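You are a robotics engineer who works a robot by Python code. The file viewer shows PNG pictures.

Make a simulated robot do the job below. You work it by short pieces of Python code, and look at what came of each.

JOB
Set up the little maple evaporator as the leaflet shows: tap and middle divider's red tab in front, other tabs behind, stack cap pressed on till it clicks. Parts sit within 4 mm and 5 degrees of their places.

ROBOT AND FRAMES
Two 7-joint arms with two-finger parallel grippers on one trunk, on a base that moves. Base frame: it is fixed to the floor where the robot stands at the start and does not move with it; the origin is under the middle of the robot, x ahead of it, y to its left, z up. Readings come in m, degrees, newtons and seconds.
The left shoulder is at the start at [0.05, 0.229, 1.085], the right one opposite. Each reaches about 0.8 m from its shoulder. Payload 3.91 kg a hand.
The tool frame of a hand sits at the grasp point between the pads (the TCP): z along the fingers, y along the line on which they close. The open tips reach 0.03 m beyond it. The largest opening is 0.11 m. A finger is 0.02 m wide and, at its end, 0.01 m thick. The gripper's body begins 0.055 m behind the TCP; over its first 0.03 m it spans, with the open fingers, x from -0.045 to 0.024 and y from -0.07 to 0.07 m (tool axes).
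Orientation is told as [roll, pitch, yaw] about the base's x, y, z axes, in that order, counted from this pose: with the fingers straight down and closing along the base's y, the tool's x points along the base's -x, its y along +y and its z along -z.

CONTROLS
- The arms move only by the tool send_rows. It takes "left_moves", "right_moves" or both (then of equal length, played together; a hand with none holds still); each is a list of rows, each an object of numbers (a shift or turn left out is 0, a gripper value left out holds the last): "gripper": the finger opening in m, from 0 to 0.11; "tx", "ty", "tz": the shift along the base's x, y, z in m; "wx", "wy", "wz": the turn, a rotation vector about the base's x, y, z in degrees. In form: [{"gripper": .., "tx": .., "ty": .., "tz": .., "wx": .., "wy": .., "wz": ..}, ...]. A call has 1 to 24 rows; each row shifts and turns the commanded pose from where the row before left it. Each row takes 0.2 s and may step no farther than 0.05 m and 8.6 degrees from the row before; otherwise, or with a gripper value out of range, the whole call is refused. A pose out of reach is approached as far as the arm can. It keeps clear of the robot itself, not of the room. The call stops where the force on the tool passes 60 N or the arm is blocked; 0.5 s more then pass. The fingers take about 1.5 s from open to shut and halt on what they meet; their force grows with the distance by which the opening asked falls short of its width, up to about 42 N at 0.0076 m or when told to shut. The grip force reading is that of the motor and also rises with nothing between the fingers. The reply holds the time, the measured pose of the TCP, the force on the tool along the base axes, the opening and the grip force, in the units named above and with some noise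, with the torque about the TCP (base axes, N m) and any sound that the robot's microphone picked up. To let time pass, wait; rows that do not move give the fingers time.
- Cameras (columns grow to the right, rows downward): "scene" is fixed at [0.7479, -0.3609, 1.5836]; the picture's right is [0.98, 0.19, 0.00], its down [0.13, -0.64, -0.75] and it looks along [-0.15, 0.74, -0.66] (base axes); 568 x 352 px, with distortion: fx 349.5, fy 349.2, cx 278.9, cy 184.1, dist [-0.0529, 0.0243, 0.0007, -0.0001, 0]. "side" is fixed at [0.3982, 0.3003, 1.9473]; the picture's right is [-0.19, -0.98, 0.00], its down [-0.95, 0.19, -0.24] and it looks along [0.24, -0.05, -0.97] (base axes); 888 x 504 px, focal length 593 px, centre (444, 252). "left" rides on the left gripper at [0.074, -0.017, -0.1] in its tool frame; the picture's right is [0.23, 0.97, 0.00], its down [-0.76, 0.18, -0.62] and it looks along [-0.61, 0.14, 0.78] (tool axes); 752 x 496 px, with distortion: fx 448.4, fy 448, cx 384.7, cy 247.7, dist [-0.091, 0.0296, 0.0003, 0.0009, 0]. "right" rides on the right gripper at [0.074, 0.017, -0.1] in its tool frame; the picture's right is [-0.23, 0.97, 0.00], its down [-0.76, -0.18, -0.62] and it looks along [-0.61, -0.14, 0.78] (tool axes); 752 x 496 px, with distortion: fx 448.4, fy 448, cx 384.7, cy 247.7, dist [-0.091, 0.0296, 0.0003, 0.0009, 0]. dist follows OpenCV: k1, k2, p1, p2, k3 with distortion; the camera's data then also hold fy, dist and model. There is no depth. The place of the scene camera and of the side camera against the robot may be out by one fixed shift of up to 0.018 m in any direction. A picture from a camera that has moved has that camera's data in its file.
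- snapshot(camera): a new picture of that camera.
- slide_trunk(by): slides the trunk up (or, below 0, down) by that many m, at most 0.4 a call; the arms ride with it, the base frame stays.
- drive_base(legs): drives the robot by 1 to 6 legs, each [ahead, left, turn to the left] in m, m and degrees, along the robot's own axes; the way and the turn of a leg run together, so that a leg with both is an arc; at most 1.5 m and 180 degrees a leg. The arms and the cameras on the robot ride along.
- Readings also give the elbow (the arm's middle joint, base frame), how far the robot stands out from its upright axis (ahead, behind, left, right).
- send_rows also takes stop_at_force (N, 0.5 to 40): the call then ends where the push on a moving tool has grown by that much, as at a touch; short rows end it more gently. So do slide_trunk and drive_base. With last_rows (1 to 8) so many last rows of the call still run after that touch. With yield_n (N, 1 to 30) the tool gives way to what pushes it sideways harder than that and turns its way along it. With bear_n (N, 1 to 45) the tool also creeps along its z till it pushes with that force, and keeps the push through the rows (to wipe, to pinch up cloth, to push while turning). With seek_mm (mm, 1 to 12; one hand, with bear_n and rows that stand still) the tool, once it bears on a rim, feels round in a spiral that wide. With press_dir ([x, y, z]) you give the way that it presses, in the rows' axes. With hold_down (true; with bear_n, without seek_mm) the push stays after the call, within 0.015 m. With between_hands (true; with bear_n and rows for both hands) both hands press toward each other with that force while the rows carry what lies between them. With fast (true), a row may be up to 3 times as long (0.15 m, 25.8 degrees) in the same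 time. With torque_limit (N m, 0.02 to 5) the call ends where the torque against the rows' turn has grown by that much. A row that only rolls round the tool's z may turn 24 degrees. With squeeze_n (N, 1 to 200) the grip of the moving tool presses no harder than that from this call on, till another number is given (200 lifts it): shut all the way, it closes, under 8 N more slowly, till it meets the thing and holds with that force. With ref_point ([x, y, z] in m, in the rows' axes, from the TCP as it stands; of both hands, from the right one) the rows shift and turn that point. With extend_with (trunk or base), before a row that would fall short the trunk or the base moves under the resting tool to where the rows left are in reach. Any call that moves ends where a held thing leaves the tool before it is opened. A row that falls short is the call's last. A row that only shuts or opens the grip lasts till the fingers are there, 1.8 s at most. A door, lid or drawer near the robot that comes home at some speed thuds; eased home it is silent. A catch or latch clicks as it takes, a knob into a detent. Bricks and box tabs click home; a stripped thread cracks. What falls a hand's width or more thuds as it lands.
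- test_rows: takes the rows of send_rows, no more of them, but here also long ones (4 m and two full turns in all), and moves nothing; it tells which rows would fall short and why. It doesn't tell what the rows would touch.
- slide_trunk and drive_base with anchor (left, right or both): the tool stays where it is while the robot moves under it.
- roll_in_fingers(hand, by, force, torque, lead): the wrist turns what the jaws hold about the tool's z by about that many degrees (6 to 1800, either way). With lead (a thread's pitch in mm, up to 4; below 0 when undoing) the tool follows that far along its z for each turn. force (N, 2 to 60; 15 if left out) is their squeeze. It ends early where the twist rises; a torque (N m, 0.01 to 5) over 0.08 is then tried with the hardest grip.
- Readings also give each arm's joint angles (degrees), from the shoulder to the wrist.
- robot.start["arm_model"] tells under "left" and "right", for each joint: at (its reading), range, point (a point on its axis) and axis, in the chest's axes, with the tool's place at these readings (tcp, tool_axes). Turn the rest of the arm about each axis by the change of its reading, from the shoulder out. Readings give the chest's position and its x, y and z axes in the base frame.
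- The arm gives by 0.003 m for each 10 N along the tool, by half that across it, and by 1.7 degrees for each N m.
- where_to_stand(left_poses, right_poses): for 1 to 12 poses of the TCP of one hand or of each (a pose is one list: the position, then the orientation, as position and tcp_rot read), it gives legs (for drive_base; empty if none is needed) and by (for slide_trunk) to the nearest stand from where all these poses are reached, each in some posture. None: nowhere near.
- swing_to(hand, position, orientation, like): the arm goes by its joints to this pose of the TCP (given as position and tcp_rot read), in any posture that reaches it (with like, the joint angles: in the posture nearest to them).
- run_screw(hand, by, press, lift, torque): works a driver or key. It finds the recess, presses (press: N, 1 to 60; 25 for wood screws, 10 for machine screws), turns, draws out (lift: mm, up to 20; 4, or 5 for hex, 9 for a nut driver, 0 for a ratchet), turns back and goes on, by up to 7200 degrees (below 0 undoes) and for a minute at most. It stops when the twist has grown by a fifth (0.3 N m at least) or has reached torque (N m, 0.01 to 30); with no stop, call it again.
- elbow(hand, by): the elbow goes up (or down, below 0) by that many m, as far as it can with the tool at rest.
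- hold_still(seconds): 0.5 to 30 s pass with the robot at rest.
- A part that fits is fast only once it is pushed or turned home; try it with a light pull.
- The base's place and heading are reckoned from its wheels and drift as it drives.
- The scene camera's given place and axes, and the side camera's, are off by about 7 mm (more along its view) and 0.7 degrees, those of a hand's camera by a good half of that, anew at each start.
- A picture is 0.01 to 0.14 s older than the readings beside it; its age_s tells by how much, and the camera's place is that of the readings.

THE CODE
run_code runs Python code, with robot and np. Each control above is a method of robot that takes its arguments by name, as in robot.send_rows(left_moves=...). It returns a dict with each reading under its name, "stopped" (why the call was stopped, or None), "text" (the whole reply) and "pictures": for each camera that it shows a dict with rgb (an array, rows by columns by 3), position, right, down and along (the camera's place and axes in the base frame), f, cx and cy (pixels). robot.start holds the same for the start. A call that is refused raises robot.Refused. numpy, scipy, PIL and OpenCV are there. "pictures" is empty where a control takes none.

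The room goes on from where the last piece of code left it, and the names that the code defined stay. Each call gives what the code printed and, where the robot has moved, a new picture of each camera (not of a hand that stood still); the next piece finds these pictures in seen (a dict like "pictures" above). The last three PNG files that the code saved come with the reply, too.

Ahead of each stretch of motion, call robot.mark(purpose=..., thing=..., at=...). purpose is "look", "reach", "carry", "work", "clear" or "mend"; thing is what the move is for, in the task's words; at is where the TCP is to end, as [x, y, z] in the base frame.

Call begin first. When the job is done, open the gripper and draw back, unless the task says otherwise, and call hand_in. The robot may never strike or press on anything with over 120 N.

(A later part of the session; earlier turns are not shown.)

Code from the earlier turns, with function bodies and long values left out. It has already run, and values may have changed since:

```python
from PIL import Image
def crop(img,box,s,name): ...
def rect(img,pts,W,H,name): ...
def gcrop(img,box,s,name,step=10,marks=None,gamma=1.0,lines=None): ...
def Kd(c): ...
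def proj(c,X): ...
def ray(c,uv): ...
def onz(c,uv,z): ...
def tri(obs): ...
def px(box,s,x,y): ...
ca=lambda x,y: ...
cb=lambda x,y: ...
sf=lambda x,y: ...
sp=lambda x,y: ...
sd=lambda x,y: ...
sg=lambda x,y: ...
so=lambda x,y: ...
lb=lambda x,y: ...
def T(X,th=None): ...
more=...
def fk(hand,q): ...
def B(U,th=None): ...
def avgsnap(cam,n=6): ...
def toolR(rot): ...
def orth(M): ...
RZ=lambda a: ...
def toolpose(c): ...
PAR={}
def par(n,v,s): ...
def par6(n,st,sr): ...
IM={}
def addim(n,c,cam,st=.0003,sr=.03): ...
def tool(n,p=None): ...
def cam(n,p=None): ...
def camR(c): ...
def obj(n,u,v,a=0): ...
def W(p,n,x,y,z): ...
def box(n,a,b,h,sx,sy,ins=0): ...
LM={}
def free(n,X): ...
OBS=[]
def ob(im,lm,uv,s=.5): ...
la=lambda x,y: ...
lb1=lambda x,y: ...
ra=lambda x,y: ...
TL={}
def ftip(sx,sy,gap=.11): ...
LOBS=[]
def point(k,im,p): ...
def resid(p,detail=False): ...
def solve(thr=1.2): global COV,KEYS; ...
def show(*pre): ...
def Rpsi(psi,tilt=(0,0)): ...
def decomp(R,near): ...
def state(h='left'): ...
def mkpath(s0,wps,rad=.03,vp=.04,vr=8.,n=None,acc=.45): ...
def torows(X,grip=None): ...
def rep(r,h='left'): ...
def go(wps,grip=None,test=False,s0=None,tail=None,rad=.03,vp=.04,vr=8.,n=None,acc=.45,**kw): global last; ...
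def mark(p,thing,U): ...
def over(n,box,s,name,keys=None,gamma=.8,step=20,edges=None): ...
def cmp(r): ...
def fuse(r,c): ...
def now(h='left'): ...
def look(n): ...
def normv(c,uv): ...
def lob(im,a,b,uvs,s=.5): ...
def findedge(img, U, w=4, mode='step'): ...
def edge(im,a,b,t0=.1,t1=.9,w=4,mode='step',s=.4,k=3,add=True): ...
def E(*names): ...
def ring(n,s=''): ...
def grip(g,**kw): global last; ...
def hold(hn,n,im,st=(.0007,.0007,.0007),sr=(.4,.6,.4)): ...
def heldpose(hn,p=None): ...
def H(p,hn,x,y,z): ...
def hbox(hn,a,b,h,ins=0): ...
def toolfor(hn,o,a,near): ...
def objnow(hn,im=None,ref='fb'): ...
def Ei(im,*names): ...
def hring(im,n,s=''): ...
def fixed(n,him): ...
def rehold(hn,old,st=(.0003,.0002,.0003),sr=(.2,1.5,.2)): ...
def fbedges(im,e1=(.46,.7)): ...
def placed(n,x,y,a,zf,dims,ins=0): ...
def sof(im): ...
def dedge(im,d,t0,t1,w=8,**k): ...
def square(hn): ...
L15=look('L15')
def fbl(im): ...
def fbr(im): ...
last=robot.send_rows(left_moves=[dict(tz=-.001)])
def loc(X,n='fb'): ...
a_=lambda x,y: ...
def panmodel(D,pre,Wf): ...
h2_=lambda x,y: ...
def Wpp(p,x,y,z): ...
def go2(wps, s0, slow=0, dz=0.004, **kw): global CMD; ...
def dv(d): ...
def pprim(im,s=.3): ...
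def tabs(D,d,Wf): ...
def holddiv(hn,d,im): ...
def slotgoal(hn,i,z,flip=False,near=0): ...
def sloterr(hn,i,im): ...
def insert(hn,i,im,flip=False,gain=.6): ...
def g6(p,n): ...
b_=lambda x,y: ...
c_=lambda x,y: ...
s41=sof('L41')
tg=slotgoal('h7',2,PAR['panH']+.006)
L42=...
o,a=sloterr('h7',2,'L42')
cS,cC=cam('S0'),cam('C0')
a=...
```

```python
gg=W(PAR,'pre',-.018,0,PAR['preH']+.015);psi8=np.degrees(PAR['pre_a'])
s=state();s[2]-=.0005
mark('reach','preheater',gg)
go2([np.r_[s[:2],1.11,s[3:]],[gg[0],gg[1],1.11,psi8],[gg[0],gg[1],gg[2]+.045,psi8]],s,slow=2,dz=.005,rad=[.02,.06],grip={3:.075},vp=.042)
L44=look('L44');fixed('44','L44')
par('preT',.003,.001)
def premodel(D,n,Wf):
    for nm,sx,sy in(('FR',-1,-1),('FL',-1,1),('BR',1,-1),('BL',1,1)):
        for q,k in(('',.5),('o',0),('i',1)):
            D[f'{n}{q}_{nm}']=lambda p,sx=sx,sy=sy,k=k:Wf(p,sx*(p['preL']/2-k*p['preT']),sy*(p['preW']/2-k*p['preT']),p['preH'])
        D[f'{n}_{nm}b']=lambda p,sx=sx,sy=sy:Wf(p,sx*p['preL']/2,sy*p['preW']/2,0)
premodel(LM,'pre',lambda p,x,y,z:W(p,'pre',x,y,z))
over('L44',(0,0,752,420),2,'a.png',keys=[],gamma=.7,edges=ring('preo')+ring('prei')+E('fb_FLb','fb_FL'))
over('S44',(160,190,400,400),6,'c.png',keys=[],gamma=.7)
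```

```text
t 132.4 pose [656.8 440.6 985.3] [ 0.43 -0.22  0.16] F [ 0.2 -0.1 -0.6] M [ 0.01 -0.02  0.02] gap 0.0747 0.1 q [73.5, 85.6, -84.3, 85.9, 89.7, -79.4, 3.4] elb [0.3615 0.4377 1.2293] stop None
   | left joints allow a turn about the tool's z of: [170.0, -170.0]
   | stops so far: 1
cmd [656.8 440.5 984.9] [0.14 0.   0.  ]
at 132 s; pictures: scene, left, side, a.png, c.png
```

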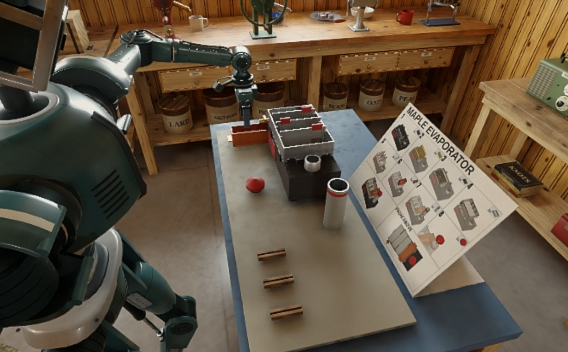

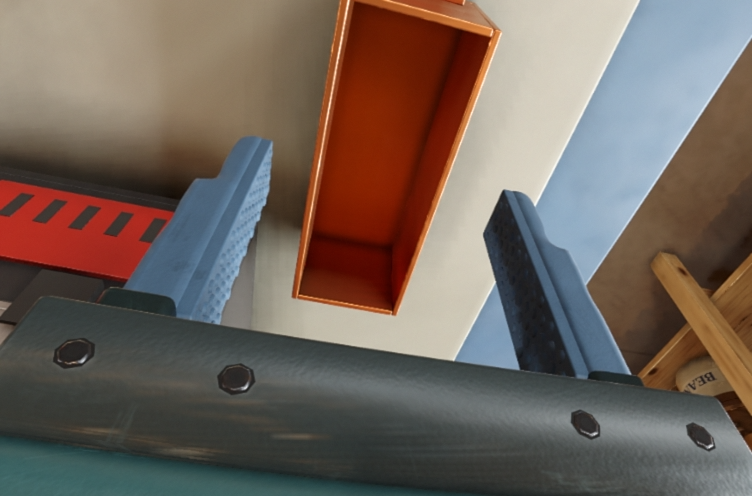

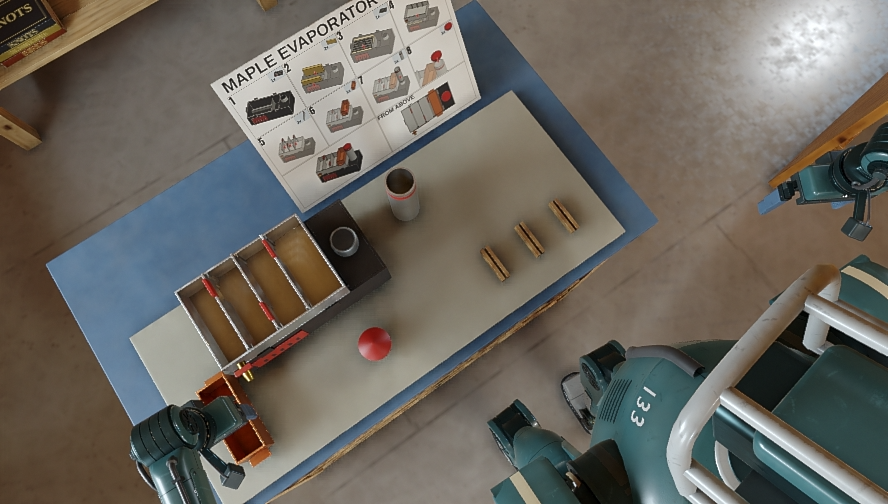

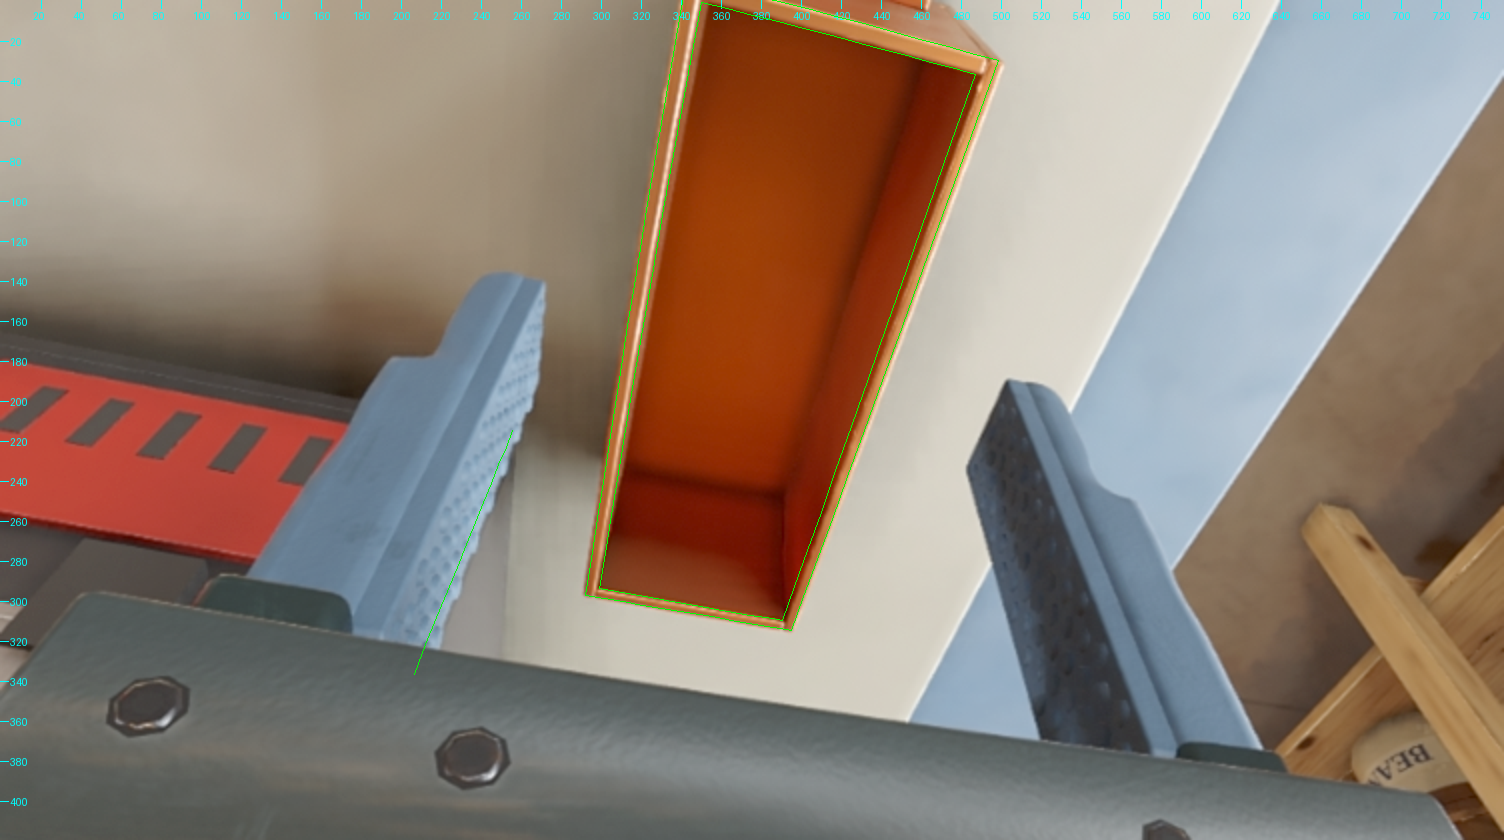

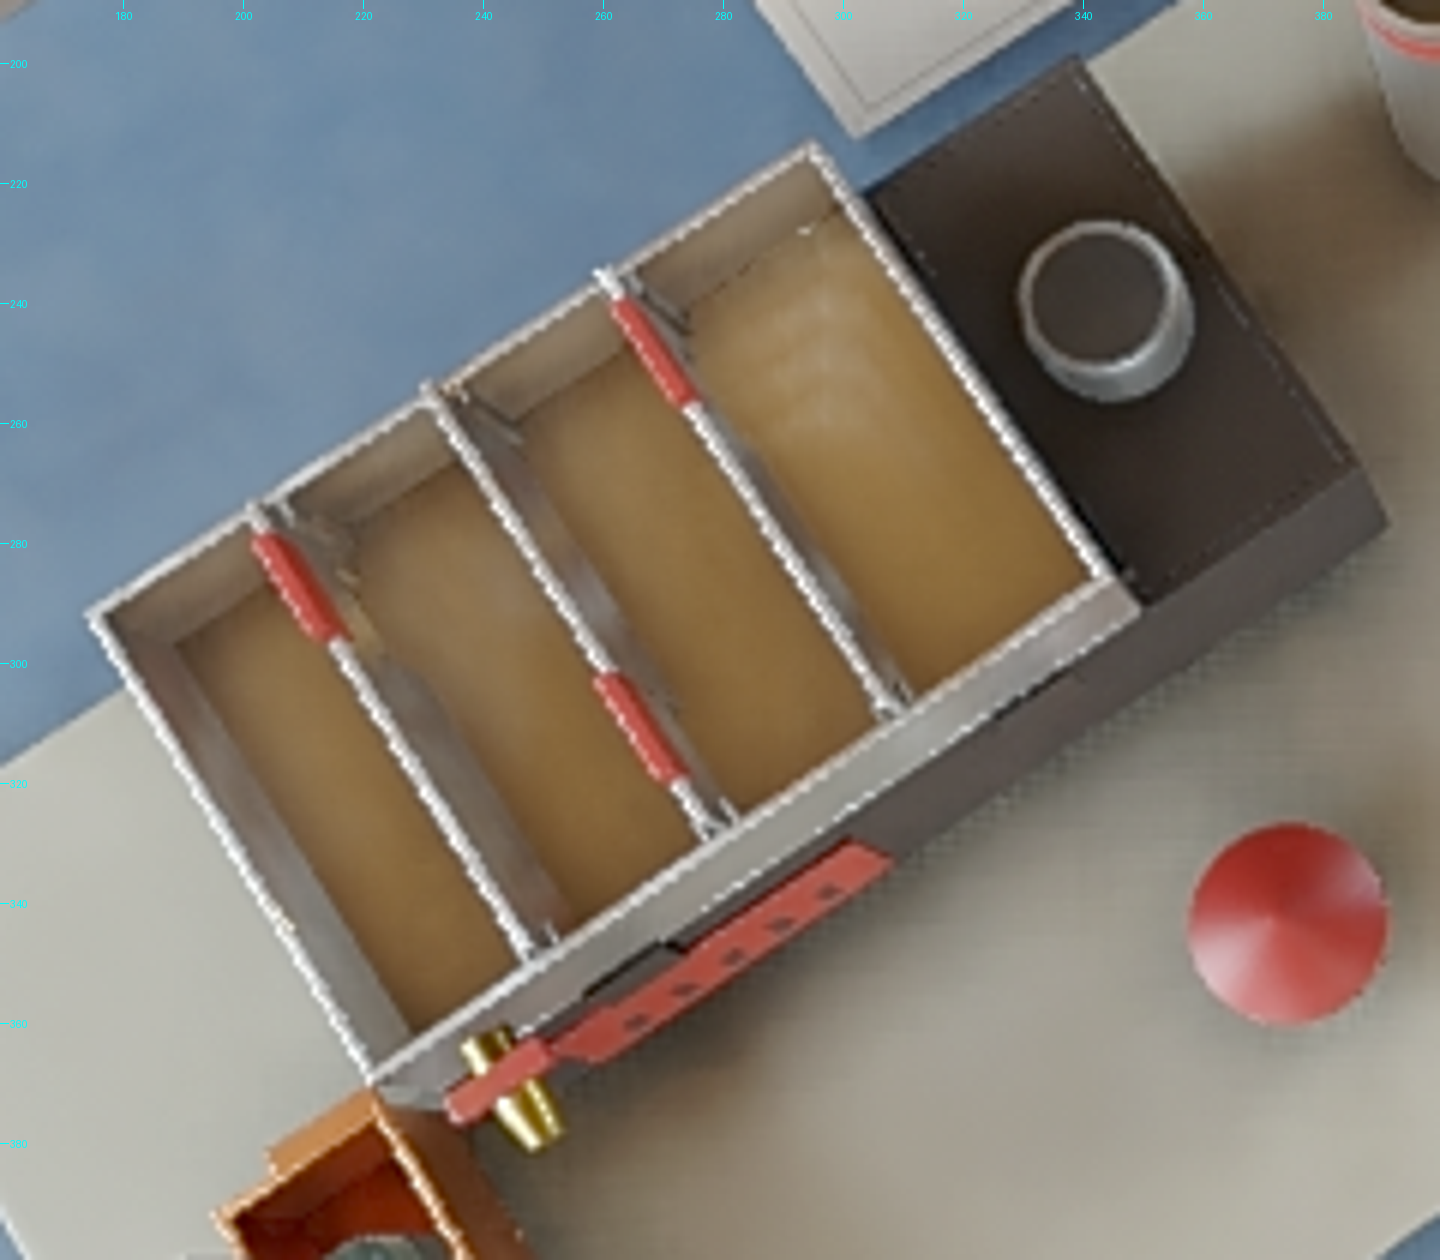

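```python
OBS[:]=[o for o in OBS if not o[1].startswith('pp')];LOBS[:]=[o for o in LOBS if not o[1].startswith('pp')]
for k,s_ in(('pp_x',.0006),('pp_y',.0006),('pp_a',.004)): par(k,PAR[k],s_)
pprim('S44')
edge('L44','preo_FR','preo_BR',.1,.95,w=3);edge('L44','prei_FL','prei_BL',.05,.95,w=3);edge('L44','prei_FR','prei_BR',.1,.95,w=2);edge('L44','preo_BR','preo_BL',w=2.5);edge('L44','prei_FR','prei_FL',.15,.9,w=2.5);ob('L44','preo_FL',h2_(1004,62),.7);ob('L44','preo_BL',h2_(792,632),.7)
solve();show('pre','pp')
gg=W(PAR,'pre',-.018,0,PAR['preH']+.015);psi8=np.degrees(PAR['pre_a'])
s=.4*sof('L44')+.6*CMD
go2([[*gg,psi8]],s,slow=2,vp=.018)
L45=look('L45');edge('L45','preo_FR','preo_BR',.1,.6,w=4);edge('L45','prei_FL','prei_BL',.05,.6,w=4);edge('L45','prei_FR','prei_FL',.15,.9,w=4);solve()
t,R=tool('L45');off=R.T@(gg-t);print(off);s45=sof('L45')
if np.abs(off).max()<.002 and not last['stopped']:
    grip(0);L46=look('L46');over('L46',(0,0,752,420),2,'a.png',keys=[],edges=ring('preo')+ring('prei'))
```

```text
S44 pp_FR pp_BR off -0.1 slope -0.2 inl 30/30
S44 pp_FL pp_BL off 0.1 slope -0.2 inl 30/30
S44 pp_FR pp_FL off 0.1 slope -0.0 inl 30/30
S44 pp_BR pp_BL off 0.4 slope 0.2 inl 30/30
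L44 preo_FR preo_BR off 1.3 slope 0.4 inl 22/30
L44 prei_FL prei_BL off -2.7 slope 0.5 inl 30/30
L44 prei_FR prei_BR off 1.1 slope 0.1 inl 29/30
L44 preo_BR preo_BL off 0.6 slope 0.2 inl 30/30
L44 prei_FR prei_FL off -1.0 slope 0.6 inl 30/30
rms 0.6022515480197114
   S0 d1_B [-0.5 -1.3]
   L1 pre_BR [-1.7  0.8]
   L1 cap [ 1.6 -1. ]
   L33 d2_tn [-1.4  0.4]
pre_u=674.83±0.27 pre_v=440.84±0.32 pre_a=0.04±0.08 preL=140.15±0.39 preW=53.91±0.22 preH=54.08±0.53 pp_x=-0.61±0.27 pp_y=37.28±0.24 pp_a=0.24±0.11 pp_z=-0.04±0.29 preT=2.90±0.10
t 134.2 pose [655.9 439.9 939.1] [-0.13 -0.19  0.09] F [-0.   1.  -0.5] M [-0.01  0.03  0.03] gap 0.0747 0.0 q [68.5, 83.5, -86.7, 83.6, 89.8, -71.9, 2.6] elb [0.3706 0.4319 1.222 ] stop None
   | left joints allow a turn about the tool's z of: [170.0, -170.0]
   | stops so far: 1
cmd [656.8 440.8 940. ] [0.04 0.   0.  ]
L45 preo_FR preo_BR off 0.0 slope -0.3 inl 22/30
L45 prei_FL prei_BL off -1.0 slope 0.6 inl 21/30
L45 prei_FR prei_FL off 0.5 slope 0.3 inl 30/30
rms 0.6004711135483177
   S0 d1_B [-0.5 -1.3]
   L1 pre_BR [-1.7  0.9]
   L1 cap [ 1.6 -1. ]
   L33 d2_tn [-1.4  0.4]
[-0.0009  0.001  -0.0013]
t 135.4 pose [656.1 439.9 939.3] [-0.12 -0.19  0.06] F [-0.1  0.5  0.8] M [ 0.02 -0.01  0.01] gap 0.0533 42.1 q [68.5, 83.5, -86.6, 83.6, 89.8, -71.9, 2.6] elb [0.3706 0.4319 1.222 ] stop None
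   | left_mean force: [-0.04, 0.05, 0.04]
   | right_mean force: [0.19, -0.01, 0.08]
   | left joints allow a turn about the tool's z of: [170.0, -170.0]
   | stops so far: 1
at 135 s; pictures: scene, left, side, a.png
```

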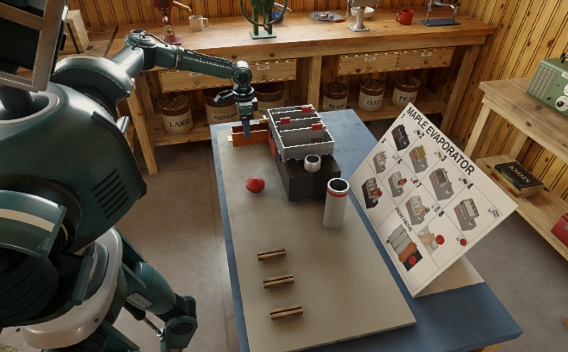

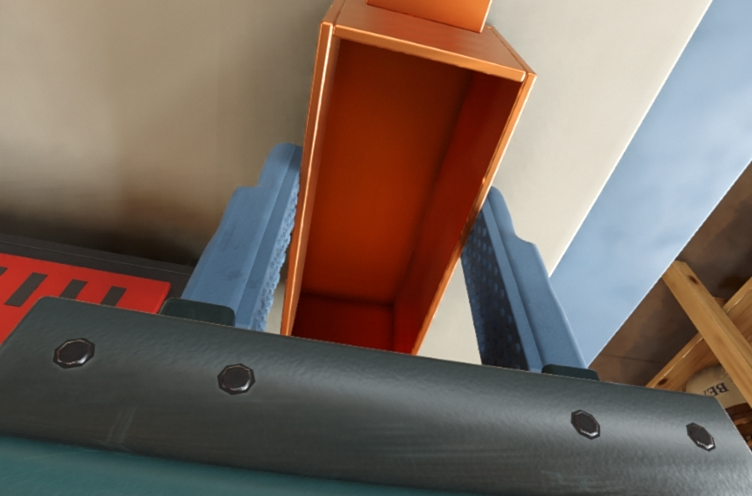

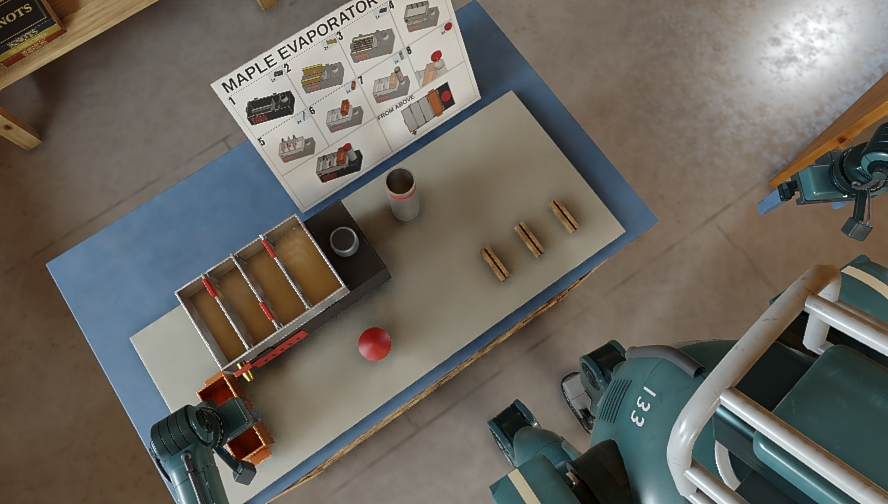

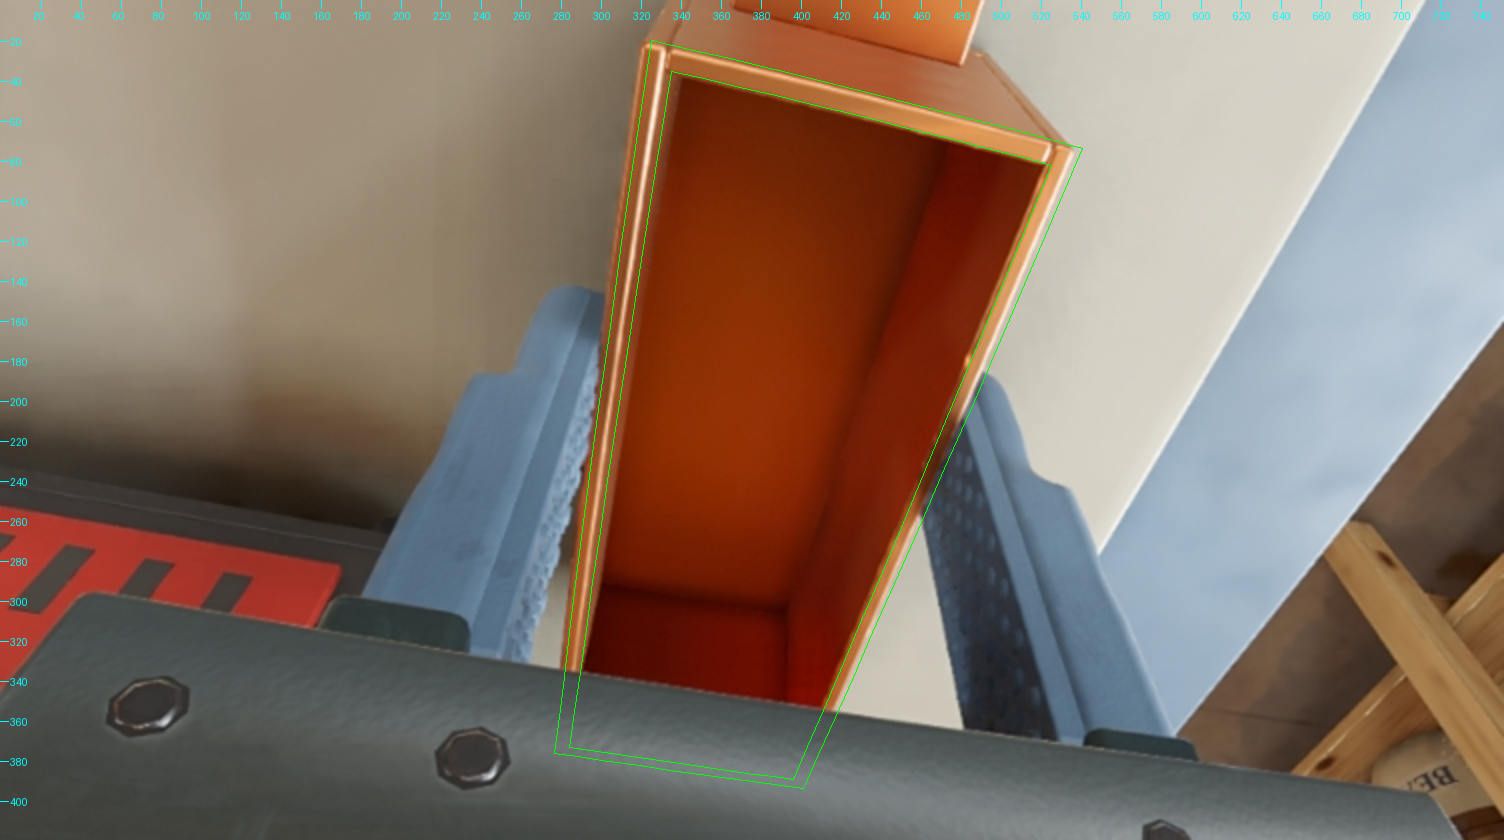

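```python
hold('h8','pre','L45',st=(.0003,.0002,.0003),sr=(.2,.6,.15));square('h8');premodel(TL,'h8',lambda p,x,y,z:H(p,'h8',x,y,z))
par('s3',.0817,.0001)
tg=slotgoal('h8',3,PAR['panH']+.027);print(tg)
s=.5*(s45+CMD)
mark('carry','preheater',slotgoal('h8',3,.03))
go2([np.r_[s[:2],1.14,s[3:]],np.r_[tg[:2],1.145,tg[3:]],tg-[0,0,.019,0,0,0]],s,slow=5,dz=.004,rad=[.04,.025],vp=.042)
L47=look('L47');fixed('47','L47');print(sloterr('h8',3,'L47'))
over('L47',(0,0,752,420),2,'a.png',keys=['pps'],gamma=.7,edges=ring('ppo')+ring('ppi')+hring('L47','h8o')+hring('L47','h8i'))
over('C47',(250,70,350,190),10,'b.png',keys=[],gamma=.7,edges=hring('C47','h8','b')+hring('C47','h8o'))
```

```text
held [-19.0049   1.242   67.693 ]
[ 0.7838  0.1928  1.1157  0.4545 -0.0007  0.0897]
t 139.5 pose [ 785.1  193.6 1096.4] [ 0.44 -0.2  -0.01] F [ 0.8 -0.4 -2.3] M [-0.01  0.04  0.02] gap 0.0533 42.2 q [84.1, 49.4, -72.9, 82.3, 84.6, -101.8, 34.8] elb [0.5285 0.3416 1.2262] stop None
   | left joints allow a turn about the tool's z of: [200.0, -140.0]
   | stops so far: 1
cmd [ 783.8  192.8 1096.7] [ 0.45 -0.    0.09]
(array([ 1.403 ,  0.4931, 57.6739]), array([-0.0164, -0.2029, -0.0983]))
at 140 s; pictures: scene, left, side, a.png, b.png
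```

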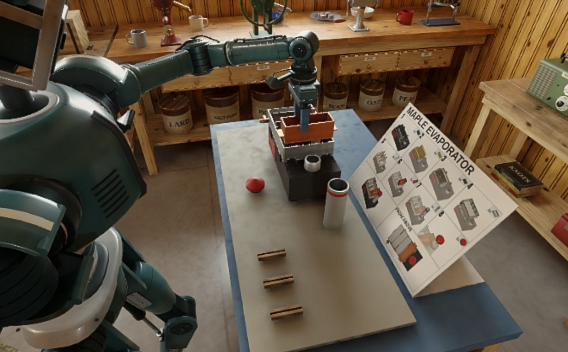

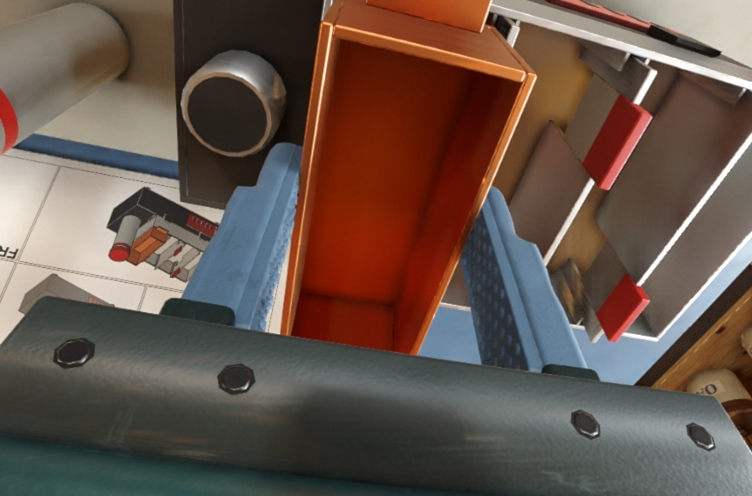

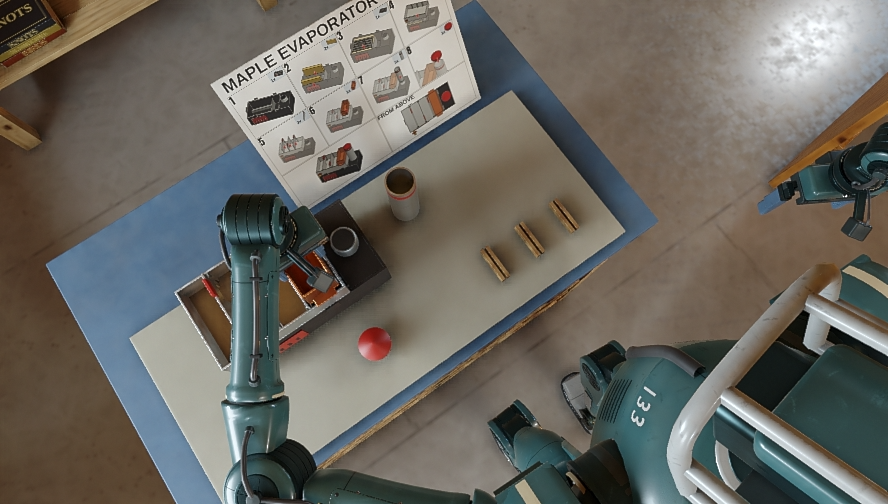

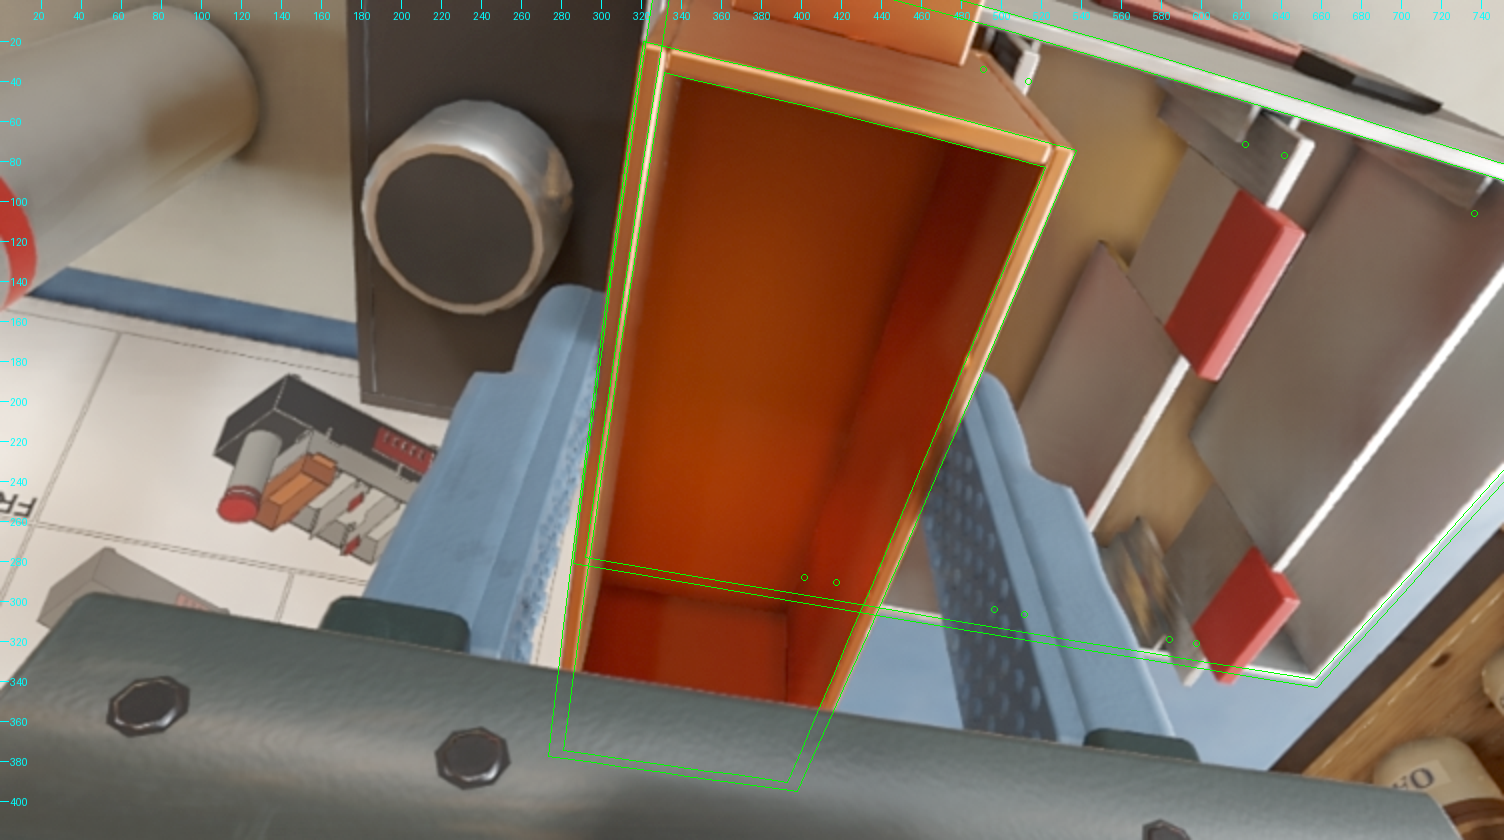

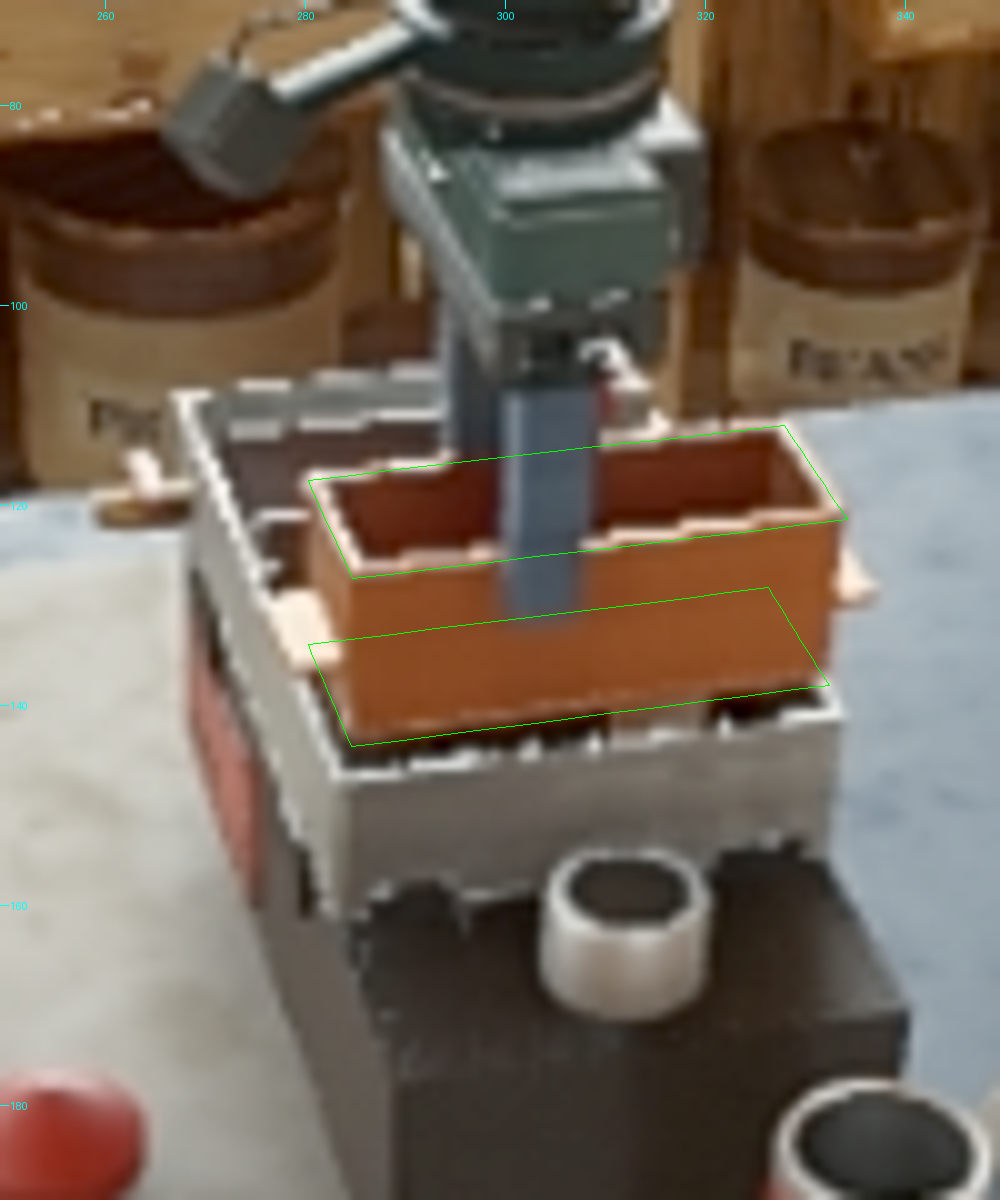

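```python
import inspect
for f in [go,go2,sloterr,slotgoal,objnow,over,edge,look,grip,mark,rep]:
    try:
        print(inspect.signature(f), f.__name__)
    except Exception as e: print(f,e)
print(state(),CMD)
print(sloterr('h8',3,'L47'))
print([k for k in LM.keys()])
over('L47',(0,0,752,496),2,'a.png')
```

```text
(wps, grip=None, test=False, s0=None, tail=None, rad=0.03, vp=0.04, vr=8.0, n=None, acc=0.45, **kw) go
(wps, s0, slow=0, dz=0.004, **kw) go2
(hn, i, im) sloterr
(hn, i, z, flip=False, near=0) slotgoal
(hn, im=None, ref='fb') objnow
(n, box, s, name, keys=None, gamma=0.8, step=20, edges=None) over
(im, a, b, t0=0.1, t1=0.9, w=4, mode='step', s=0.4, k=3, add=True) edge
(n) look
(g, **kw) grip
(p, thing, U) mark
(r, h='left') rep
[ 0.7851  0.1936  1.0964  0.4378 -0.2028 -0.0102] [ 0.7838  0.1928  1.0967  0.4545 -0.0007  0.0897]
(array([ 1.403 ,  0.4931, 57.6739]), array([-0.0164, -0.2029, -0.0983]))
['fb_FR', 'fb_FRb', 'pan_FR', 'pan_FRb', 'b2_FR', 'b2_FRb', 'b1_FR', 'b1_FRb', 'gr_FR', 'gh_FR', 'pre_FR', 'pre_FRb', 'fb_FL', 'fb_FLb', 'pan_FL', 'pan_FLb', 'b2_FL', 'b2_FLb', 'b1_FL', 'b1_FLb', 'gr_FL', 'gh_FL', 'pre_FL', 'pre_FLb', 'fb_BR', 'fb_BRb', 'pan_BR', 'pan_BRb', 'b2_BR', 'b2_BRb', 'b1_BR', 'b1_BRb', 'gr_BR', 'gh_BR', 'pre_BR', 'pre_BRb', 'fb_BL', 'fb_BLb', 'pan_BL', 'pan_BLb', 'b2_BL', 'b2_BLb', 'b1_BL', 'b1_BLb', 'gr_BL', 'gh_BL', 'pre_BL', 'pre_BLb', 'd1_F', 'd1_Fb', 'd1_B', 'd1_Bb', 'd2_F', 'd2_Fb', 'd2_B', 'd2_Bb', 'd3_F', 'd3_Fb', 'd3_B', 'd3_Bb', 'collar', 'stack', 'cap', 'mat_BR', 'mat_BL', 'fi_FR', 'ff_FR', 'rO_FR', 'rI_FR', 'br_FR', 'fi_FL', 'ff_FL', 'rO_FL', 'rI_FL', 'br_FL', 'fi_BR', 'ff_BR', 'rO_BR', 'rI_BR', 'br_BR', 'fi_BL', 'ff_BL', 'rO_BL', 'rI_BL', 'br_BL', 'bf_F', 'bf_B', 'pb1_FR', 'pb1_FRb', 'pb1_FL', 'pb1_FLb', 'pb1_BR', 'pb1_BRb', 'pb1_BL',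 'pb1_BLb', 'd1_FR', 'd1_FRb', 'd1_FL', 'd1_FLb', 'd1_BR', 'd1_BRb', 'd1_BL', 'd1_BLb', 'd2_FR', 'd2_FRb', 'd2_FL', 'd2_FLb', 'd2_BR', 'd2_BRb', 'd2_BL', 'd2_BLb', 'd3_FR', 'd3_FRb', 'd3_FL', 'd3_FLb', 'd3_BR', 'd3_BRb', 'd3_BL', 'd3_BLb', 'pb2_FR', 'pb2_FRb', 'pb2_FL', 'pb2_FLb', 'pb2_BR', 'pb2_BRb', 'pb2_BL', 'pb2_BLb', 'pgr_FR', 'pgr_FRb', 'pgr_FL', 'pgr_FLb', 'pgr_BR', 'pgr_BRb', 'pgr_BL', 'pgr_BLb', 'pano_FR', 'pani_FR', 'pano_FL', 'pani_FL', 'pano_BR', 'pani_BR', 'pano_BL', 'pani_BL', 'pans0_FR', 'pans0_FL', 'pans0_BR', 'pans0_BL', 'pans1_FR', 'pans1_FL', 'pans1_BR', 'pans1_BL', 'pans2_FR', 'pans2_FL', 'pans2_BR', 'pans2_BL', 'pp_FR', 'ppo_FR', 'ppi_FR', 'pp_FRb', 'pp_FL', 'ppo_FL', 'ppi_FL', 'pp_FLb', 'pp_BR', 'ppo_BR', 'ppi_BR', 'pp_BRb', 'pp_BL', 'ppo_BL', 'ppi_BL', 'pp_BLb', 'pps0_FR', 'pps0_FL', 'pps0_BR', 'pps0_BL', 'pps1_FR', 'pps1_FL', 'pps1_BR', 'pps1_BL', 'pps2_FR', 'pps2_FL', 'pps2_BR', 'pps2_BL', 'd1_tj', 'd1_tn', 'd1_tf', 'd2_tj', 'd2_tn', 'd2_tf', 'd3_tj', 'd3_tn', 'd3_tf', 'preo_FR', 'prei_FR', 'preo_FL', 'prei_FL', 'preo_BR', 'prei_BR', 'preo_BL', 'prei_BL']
at 140 s; pictures: a.png
```

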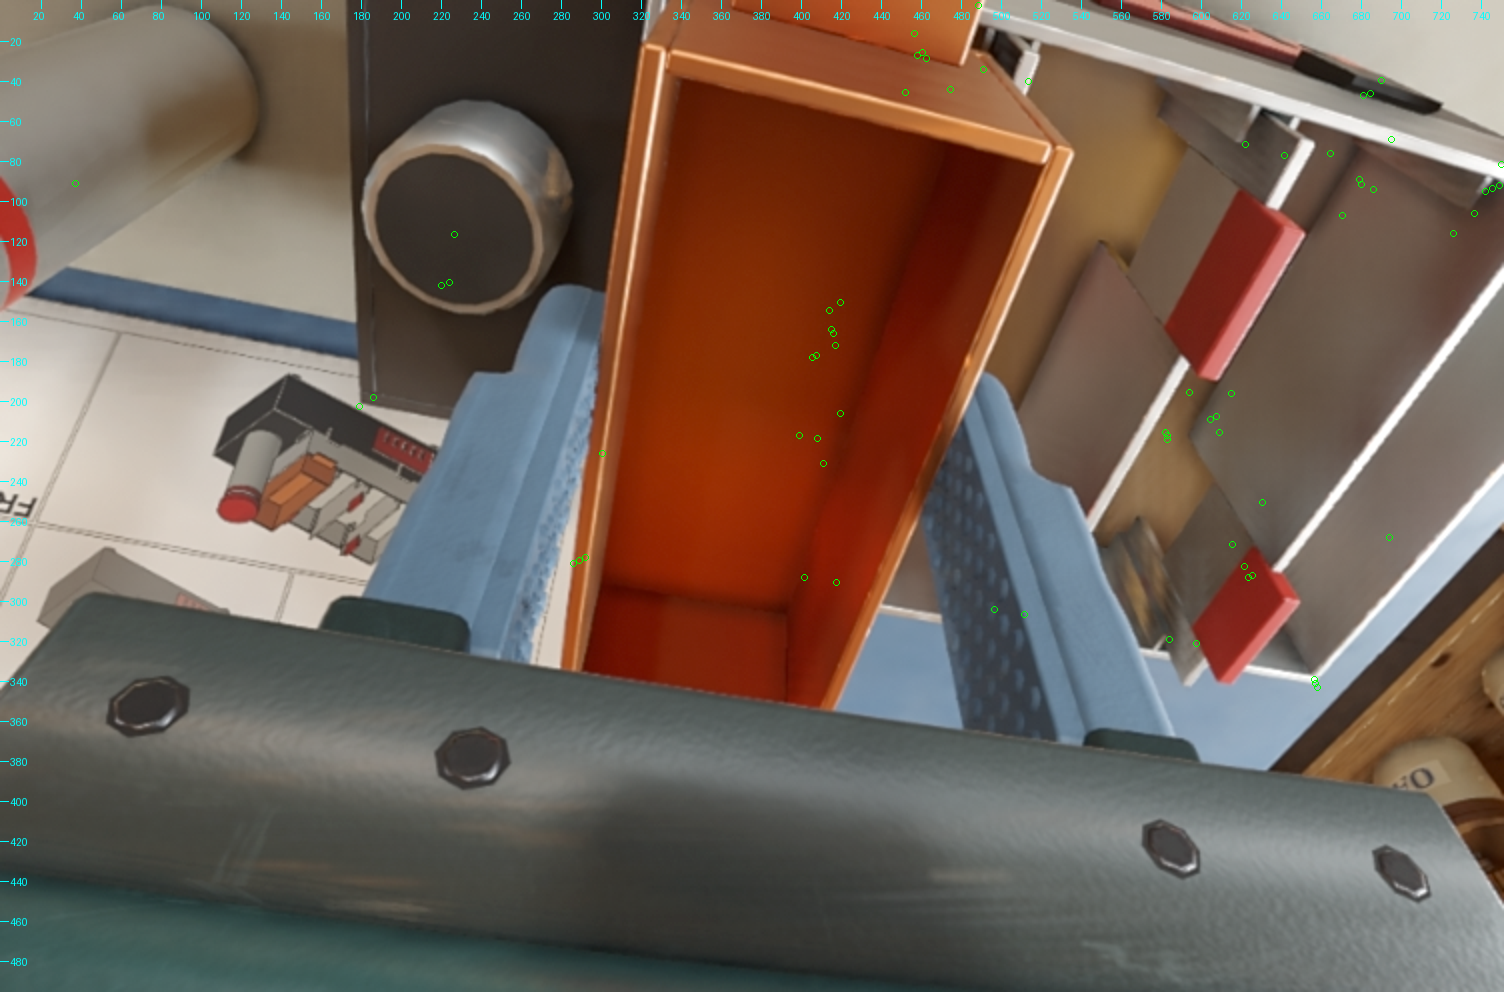

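```python
for k in ['ppo_FR','ppo_FL','ppo_BR','ppo_BL','ppi_FR','ppi_FL','ppi_BR','ppi_BL','fb_BR','fb_FR']:
    print(k,LM[k](PAR) if callable(LM[k]) else LM[k])
print(PAR)
import dis
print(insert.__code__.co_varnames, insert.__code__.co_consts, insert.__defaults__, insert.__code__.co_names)
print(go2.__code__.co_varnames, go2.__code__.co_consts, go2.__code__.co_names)
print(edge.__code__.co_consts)
ed=[('ppo_FR','ppo_FL'),('ppo_FR','ppo_BR'),('ppo_BR','ppo_BL'),('ppi_FR','ppi_FL'),('ppi_FR','ppi_BR'),('ppi_BR','ppi_BL'),('fb_BR','fb_FR'),('fb_BR','fb_BL')]
over('L47',(376,0,752,376),4,'a.png',keys=[],edges=ed)
```

```text
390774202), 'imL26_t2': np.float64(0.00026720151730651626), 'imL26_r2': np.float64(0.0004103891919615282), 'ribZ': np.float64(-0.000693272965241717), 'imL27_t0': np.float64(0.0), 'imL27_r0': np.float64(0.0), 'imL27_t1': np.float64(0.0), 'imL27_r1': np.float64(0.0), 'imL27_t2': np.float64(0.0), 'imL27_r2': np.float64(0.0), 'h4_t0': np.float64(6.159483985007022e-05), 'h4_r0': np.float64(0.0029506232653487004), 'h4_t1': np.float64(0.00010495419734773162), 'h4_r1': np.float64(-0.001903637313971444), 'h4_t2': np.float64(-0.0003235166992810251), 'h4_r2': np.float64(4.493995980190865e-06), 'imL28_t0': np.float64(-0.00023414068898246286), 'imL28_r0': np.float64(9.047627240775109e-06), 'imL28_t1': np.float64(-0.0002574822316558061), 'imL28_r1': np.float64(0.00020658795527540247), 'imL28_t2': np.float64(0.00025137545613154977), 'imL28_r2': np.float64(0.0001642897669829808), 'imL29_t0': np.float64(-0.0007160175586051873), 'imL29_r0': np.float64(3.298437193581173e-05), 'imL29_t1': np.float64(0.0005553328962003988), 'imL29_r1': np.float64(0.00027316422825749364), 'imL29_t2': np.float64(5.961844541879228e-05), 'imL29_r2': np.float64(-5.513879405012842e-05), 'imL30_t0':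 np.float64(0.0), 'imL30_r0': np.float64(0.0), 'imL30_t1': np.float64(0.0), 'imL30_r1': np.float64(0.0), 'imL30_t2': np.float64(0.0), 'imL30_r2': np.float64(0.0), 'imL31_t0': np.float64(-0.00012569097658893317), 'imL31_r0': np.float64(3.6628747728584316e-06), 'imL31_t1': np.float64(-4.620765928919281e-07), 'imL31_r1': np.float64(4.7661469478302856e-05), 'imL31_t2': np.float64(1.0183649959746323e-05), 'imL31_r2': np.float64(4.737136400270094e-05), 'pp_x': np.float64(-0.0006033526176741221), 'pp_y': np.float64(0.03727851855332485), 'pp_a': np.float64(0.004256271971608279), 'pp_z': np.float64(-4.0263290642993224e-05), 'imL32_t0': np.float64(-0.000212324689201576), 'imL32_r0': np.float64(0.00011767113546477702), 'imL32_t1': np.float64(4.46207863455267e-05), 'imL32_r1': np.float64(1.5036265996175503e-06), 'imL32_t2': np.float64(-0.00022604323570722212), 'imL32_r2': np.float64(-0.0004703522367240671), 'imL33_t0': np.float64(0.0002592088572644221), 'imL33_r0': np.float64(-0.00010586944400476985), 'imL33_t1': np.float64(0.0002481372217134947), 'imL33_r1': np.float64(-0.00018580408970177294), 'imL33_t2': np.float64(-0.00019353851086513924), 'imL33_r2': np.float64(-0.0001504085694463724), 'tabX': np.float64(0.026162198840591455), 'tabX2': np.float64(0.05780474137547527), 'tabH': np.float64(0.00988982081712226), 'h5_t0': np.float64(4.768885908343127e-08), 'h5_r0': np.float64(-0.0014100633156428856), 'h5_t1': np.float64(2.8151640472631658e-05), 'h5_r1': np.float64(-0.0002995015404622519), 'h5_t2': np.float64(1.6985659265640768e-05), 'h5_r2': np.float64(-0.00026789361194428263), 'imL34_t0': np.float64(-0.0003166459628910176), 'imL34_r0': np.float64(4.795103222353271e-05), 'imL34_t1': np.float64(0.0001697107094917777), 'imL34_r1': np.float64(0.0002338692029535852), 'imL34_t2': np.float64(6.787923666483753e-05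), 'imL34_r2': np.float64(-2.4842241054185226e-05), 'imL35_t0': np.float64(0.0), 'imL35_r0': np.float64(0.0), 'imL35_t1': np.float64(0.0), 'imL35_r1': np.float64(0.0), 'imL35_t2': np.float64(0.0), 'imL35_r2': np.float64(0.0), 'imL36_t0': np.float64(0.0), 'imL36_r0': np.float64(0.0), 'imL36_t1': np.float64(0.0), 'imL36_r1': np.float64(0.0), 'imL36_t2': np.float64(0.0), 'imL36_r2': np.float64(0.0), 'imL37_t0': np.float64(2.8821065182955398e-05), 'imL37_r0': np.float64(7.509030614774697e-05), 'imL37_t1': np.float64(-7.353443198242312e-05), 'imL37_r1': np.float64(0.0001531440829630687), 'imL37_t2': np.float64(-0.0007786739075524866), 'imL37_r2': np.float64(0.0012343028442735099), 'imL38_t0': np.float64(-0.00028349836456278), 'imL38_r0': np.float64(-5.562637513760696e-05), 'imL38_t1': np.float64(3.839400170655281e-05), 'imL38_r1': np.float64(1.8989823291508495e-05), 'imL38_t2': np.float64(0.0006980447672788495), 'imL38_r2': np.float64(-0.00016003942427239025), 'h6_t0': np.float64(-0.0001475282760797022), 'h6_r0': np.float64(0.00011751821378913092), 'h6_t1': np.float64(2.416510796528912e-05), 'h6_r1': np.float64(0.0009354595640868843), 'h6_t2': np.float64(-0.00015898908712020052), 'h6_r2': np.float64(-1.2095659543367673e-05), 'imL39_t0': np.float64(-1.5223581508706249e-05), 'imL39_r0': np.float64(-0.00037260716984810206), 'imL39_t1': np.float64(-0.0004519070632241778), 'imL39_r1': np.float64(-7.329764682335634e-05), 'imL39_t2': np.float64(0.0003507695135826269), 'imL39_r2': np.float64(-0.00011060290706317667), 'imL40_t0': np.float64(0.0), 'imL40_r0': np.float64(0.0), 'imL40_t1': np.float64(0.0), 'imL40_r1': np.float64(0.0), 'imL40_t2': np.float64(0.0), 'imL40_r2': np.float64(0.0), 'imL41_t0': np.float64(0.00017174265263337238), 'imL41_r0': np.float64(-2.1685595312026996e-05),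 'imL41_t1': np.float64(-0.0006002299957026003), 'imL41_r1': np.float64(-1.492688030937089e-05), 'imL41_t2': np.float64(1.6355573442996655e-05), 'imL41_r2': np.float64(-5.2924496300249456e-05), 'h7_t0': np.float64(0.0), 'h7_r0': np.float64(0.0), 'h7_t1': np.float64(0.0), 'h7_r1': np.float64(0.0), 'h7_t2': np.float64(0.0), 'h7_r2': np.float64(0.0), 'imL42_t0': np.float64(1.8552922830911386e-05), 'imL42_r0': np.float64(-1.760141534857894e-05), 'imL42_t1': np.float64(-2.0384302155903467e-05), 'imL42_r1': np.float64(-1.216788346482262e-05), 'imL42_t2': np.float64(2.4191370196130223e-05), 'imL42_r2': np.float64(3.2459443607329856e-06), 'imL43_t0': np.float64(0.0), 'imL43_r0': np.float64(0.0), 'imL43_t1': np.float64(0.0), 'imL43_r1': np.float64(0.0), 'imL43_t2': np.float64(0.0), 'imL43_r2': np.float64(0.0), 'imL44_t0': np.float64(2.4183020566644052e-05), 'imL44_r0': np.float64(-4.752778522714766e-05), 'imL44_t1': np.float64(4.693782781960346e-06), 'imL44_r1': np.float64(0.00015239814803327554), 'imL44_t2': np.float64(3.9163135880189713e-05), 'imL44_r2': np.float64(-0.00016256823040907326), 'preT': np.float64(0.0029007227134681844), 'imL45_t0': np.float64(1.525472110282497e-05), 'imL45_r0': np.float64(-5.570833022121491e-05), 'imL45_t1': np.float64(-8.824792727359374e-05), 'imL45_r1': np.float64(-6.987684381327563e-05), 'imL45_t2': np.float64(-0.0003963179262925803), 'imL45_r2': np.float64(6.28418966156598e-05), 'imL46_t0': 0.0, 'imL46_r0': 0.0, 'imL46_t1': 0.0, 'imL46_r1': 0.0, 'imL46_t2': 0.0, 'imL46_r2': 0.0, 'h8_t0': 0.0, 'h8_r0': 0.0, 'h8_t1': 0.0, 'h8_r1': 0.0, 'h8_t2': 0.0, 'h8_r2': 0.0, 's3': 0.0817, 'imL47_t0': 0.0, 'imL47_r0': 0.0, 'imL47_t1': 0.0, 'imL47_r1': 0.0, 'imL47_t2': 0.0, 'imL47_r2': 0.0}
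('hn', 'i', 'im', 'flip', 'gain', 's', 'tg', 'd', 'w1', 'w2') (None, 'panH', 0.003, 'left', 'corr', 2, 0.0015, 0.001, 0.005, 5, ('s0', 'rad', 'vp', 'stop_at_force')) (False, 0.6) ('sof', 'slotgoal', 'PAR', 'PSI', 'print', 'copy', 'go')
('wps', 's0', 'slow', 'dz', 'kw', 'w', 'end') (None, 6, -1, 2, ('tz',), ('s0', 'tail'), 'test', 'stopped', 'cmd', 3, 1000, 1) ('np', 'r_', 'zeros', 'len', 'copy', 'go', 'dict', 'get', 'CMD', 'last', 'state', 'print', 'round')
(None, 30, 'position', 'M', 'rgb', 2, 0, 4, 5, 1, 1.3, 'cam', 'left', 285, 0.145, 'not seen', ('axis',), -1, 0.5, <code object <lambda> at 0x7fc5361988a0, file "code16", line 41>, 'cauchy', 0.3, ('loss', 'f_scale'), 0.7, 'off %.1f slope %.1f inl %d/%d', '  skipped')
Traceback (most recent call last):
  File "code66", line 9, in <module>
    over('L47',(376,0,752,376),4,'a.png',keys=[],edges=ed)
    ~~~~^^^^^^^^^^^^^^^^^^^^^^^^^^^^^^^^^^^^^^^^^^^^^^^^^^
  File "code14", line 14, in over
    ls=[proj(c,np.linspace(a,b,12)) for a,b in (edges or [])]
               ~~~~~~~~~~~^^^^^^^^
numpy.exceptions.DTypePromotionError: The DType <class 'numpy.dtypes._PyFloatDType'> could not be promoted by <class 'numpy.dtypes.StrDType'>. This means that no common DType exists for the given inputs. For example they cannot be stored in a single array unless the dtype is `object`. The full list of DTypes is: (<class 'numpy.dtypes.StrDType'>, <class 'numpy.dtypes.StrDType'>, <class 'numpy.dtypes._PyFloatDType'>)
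at 140 s; pictures: none, as the robot has not moved
```

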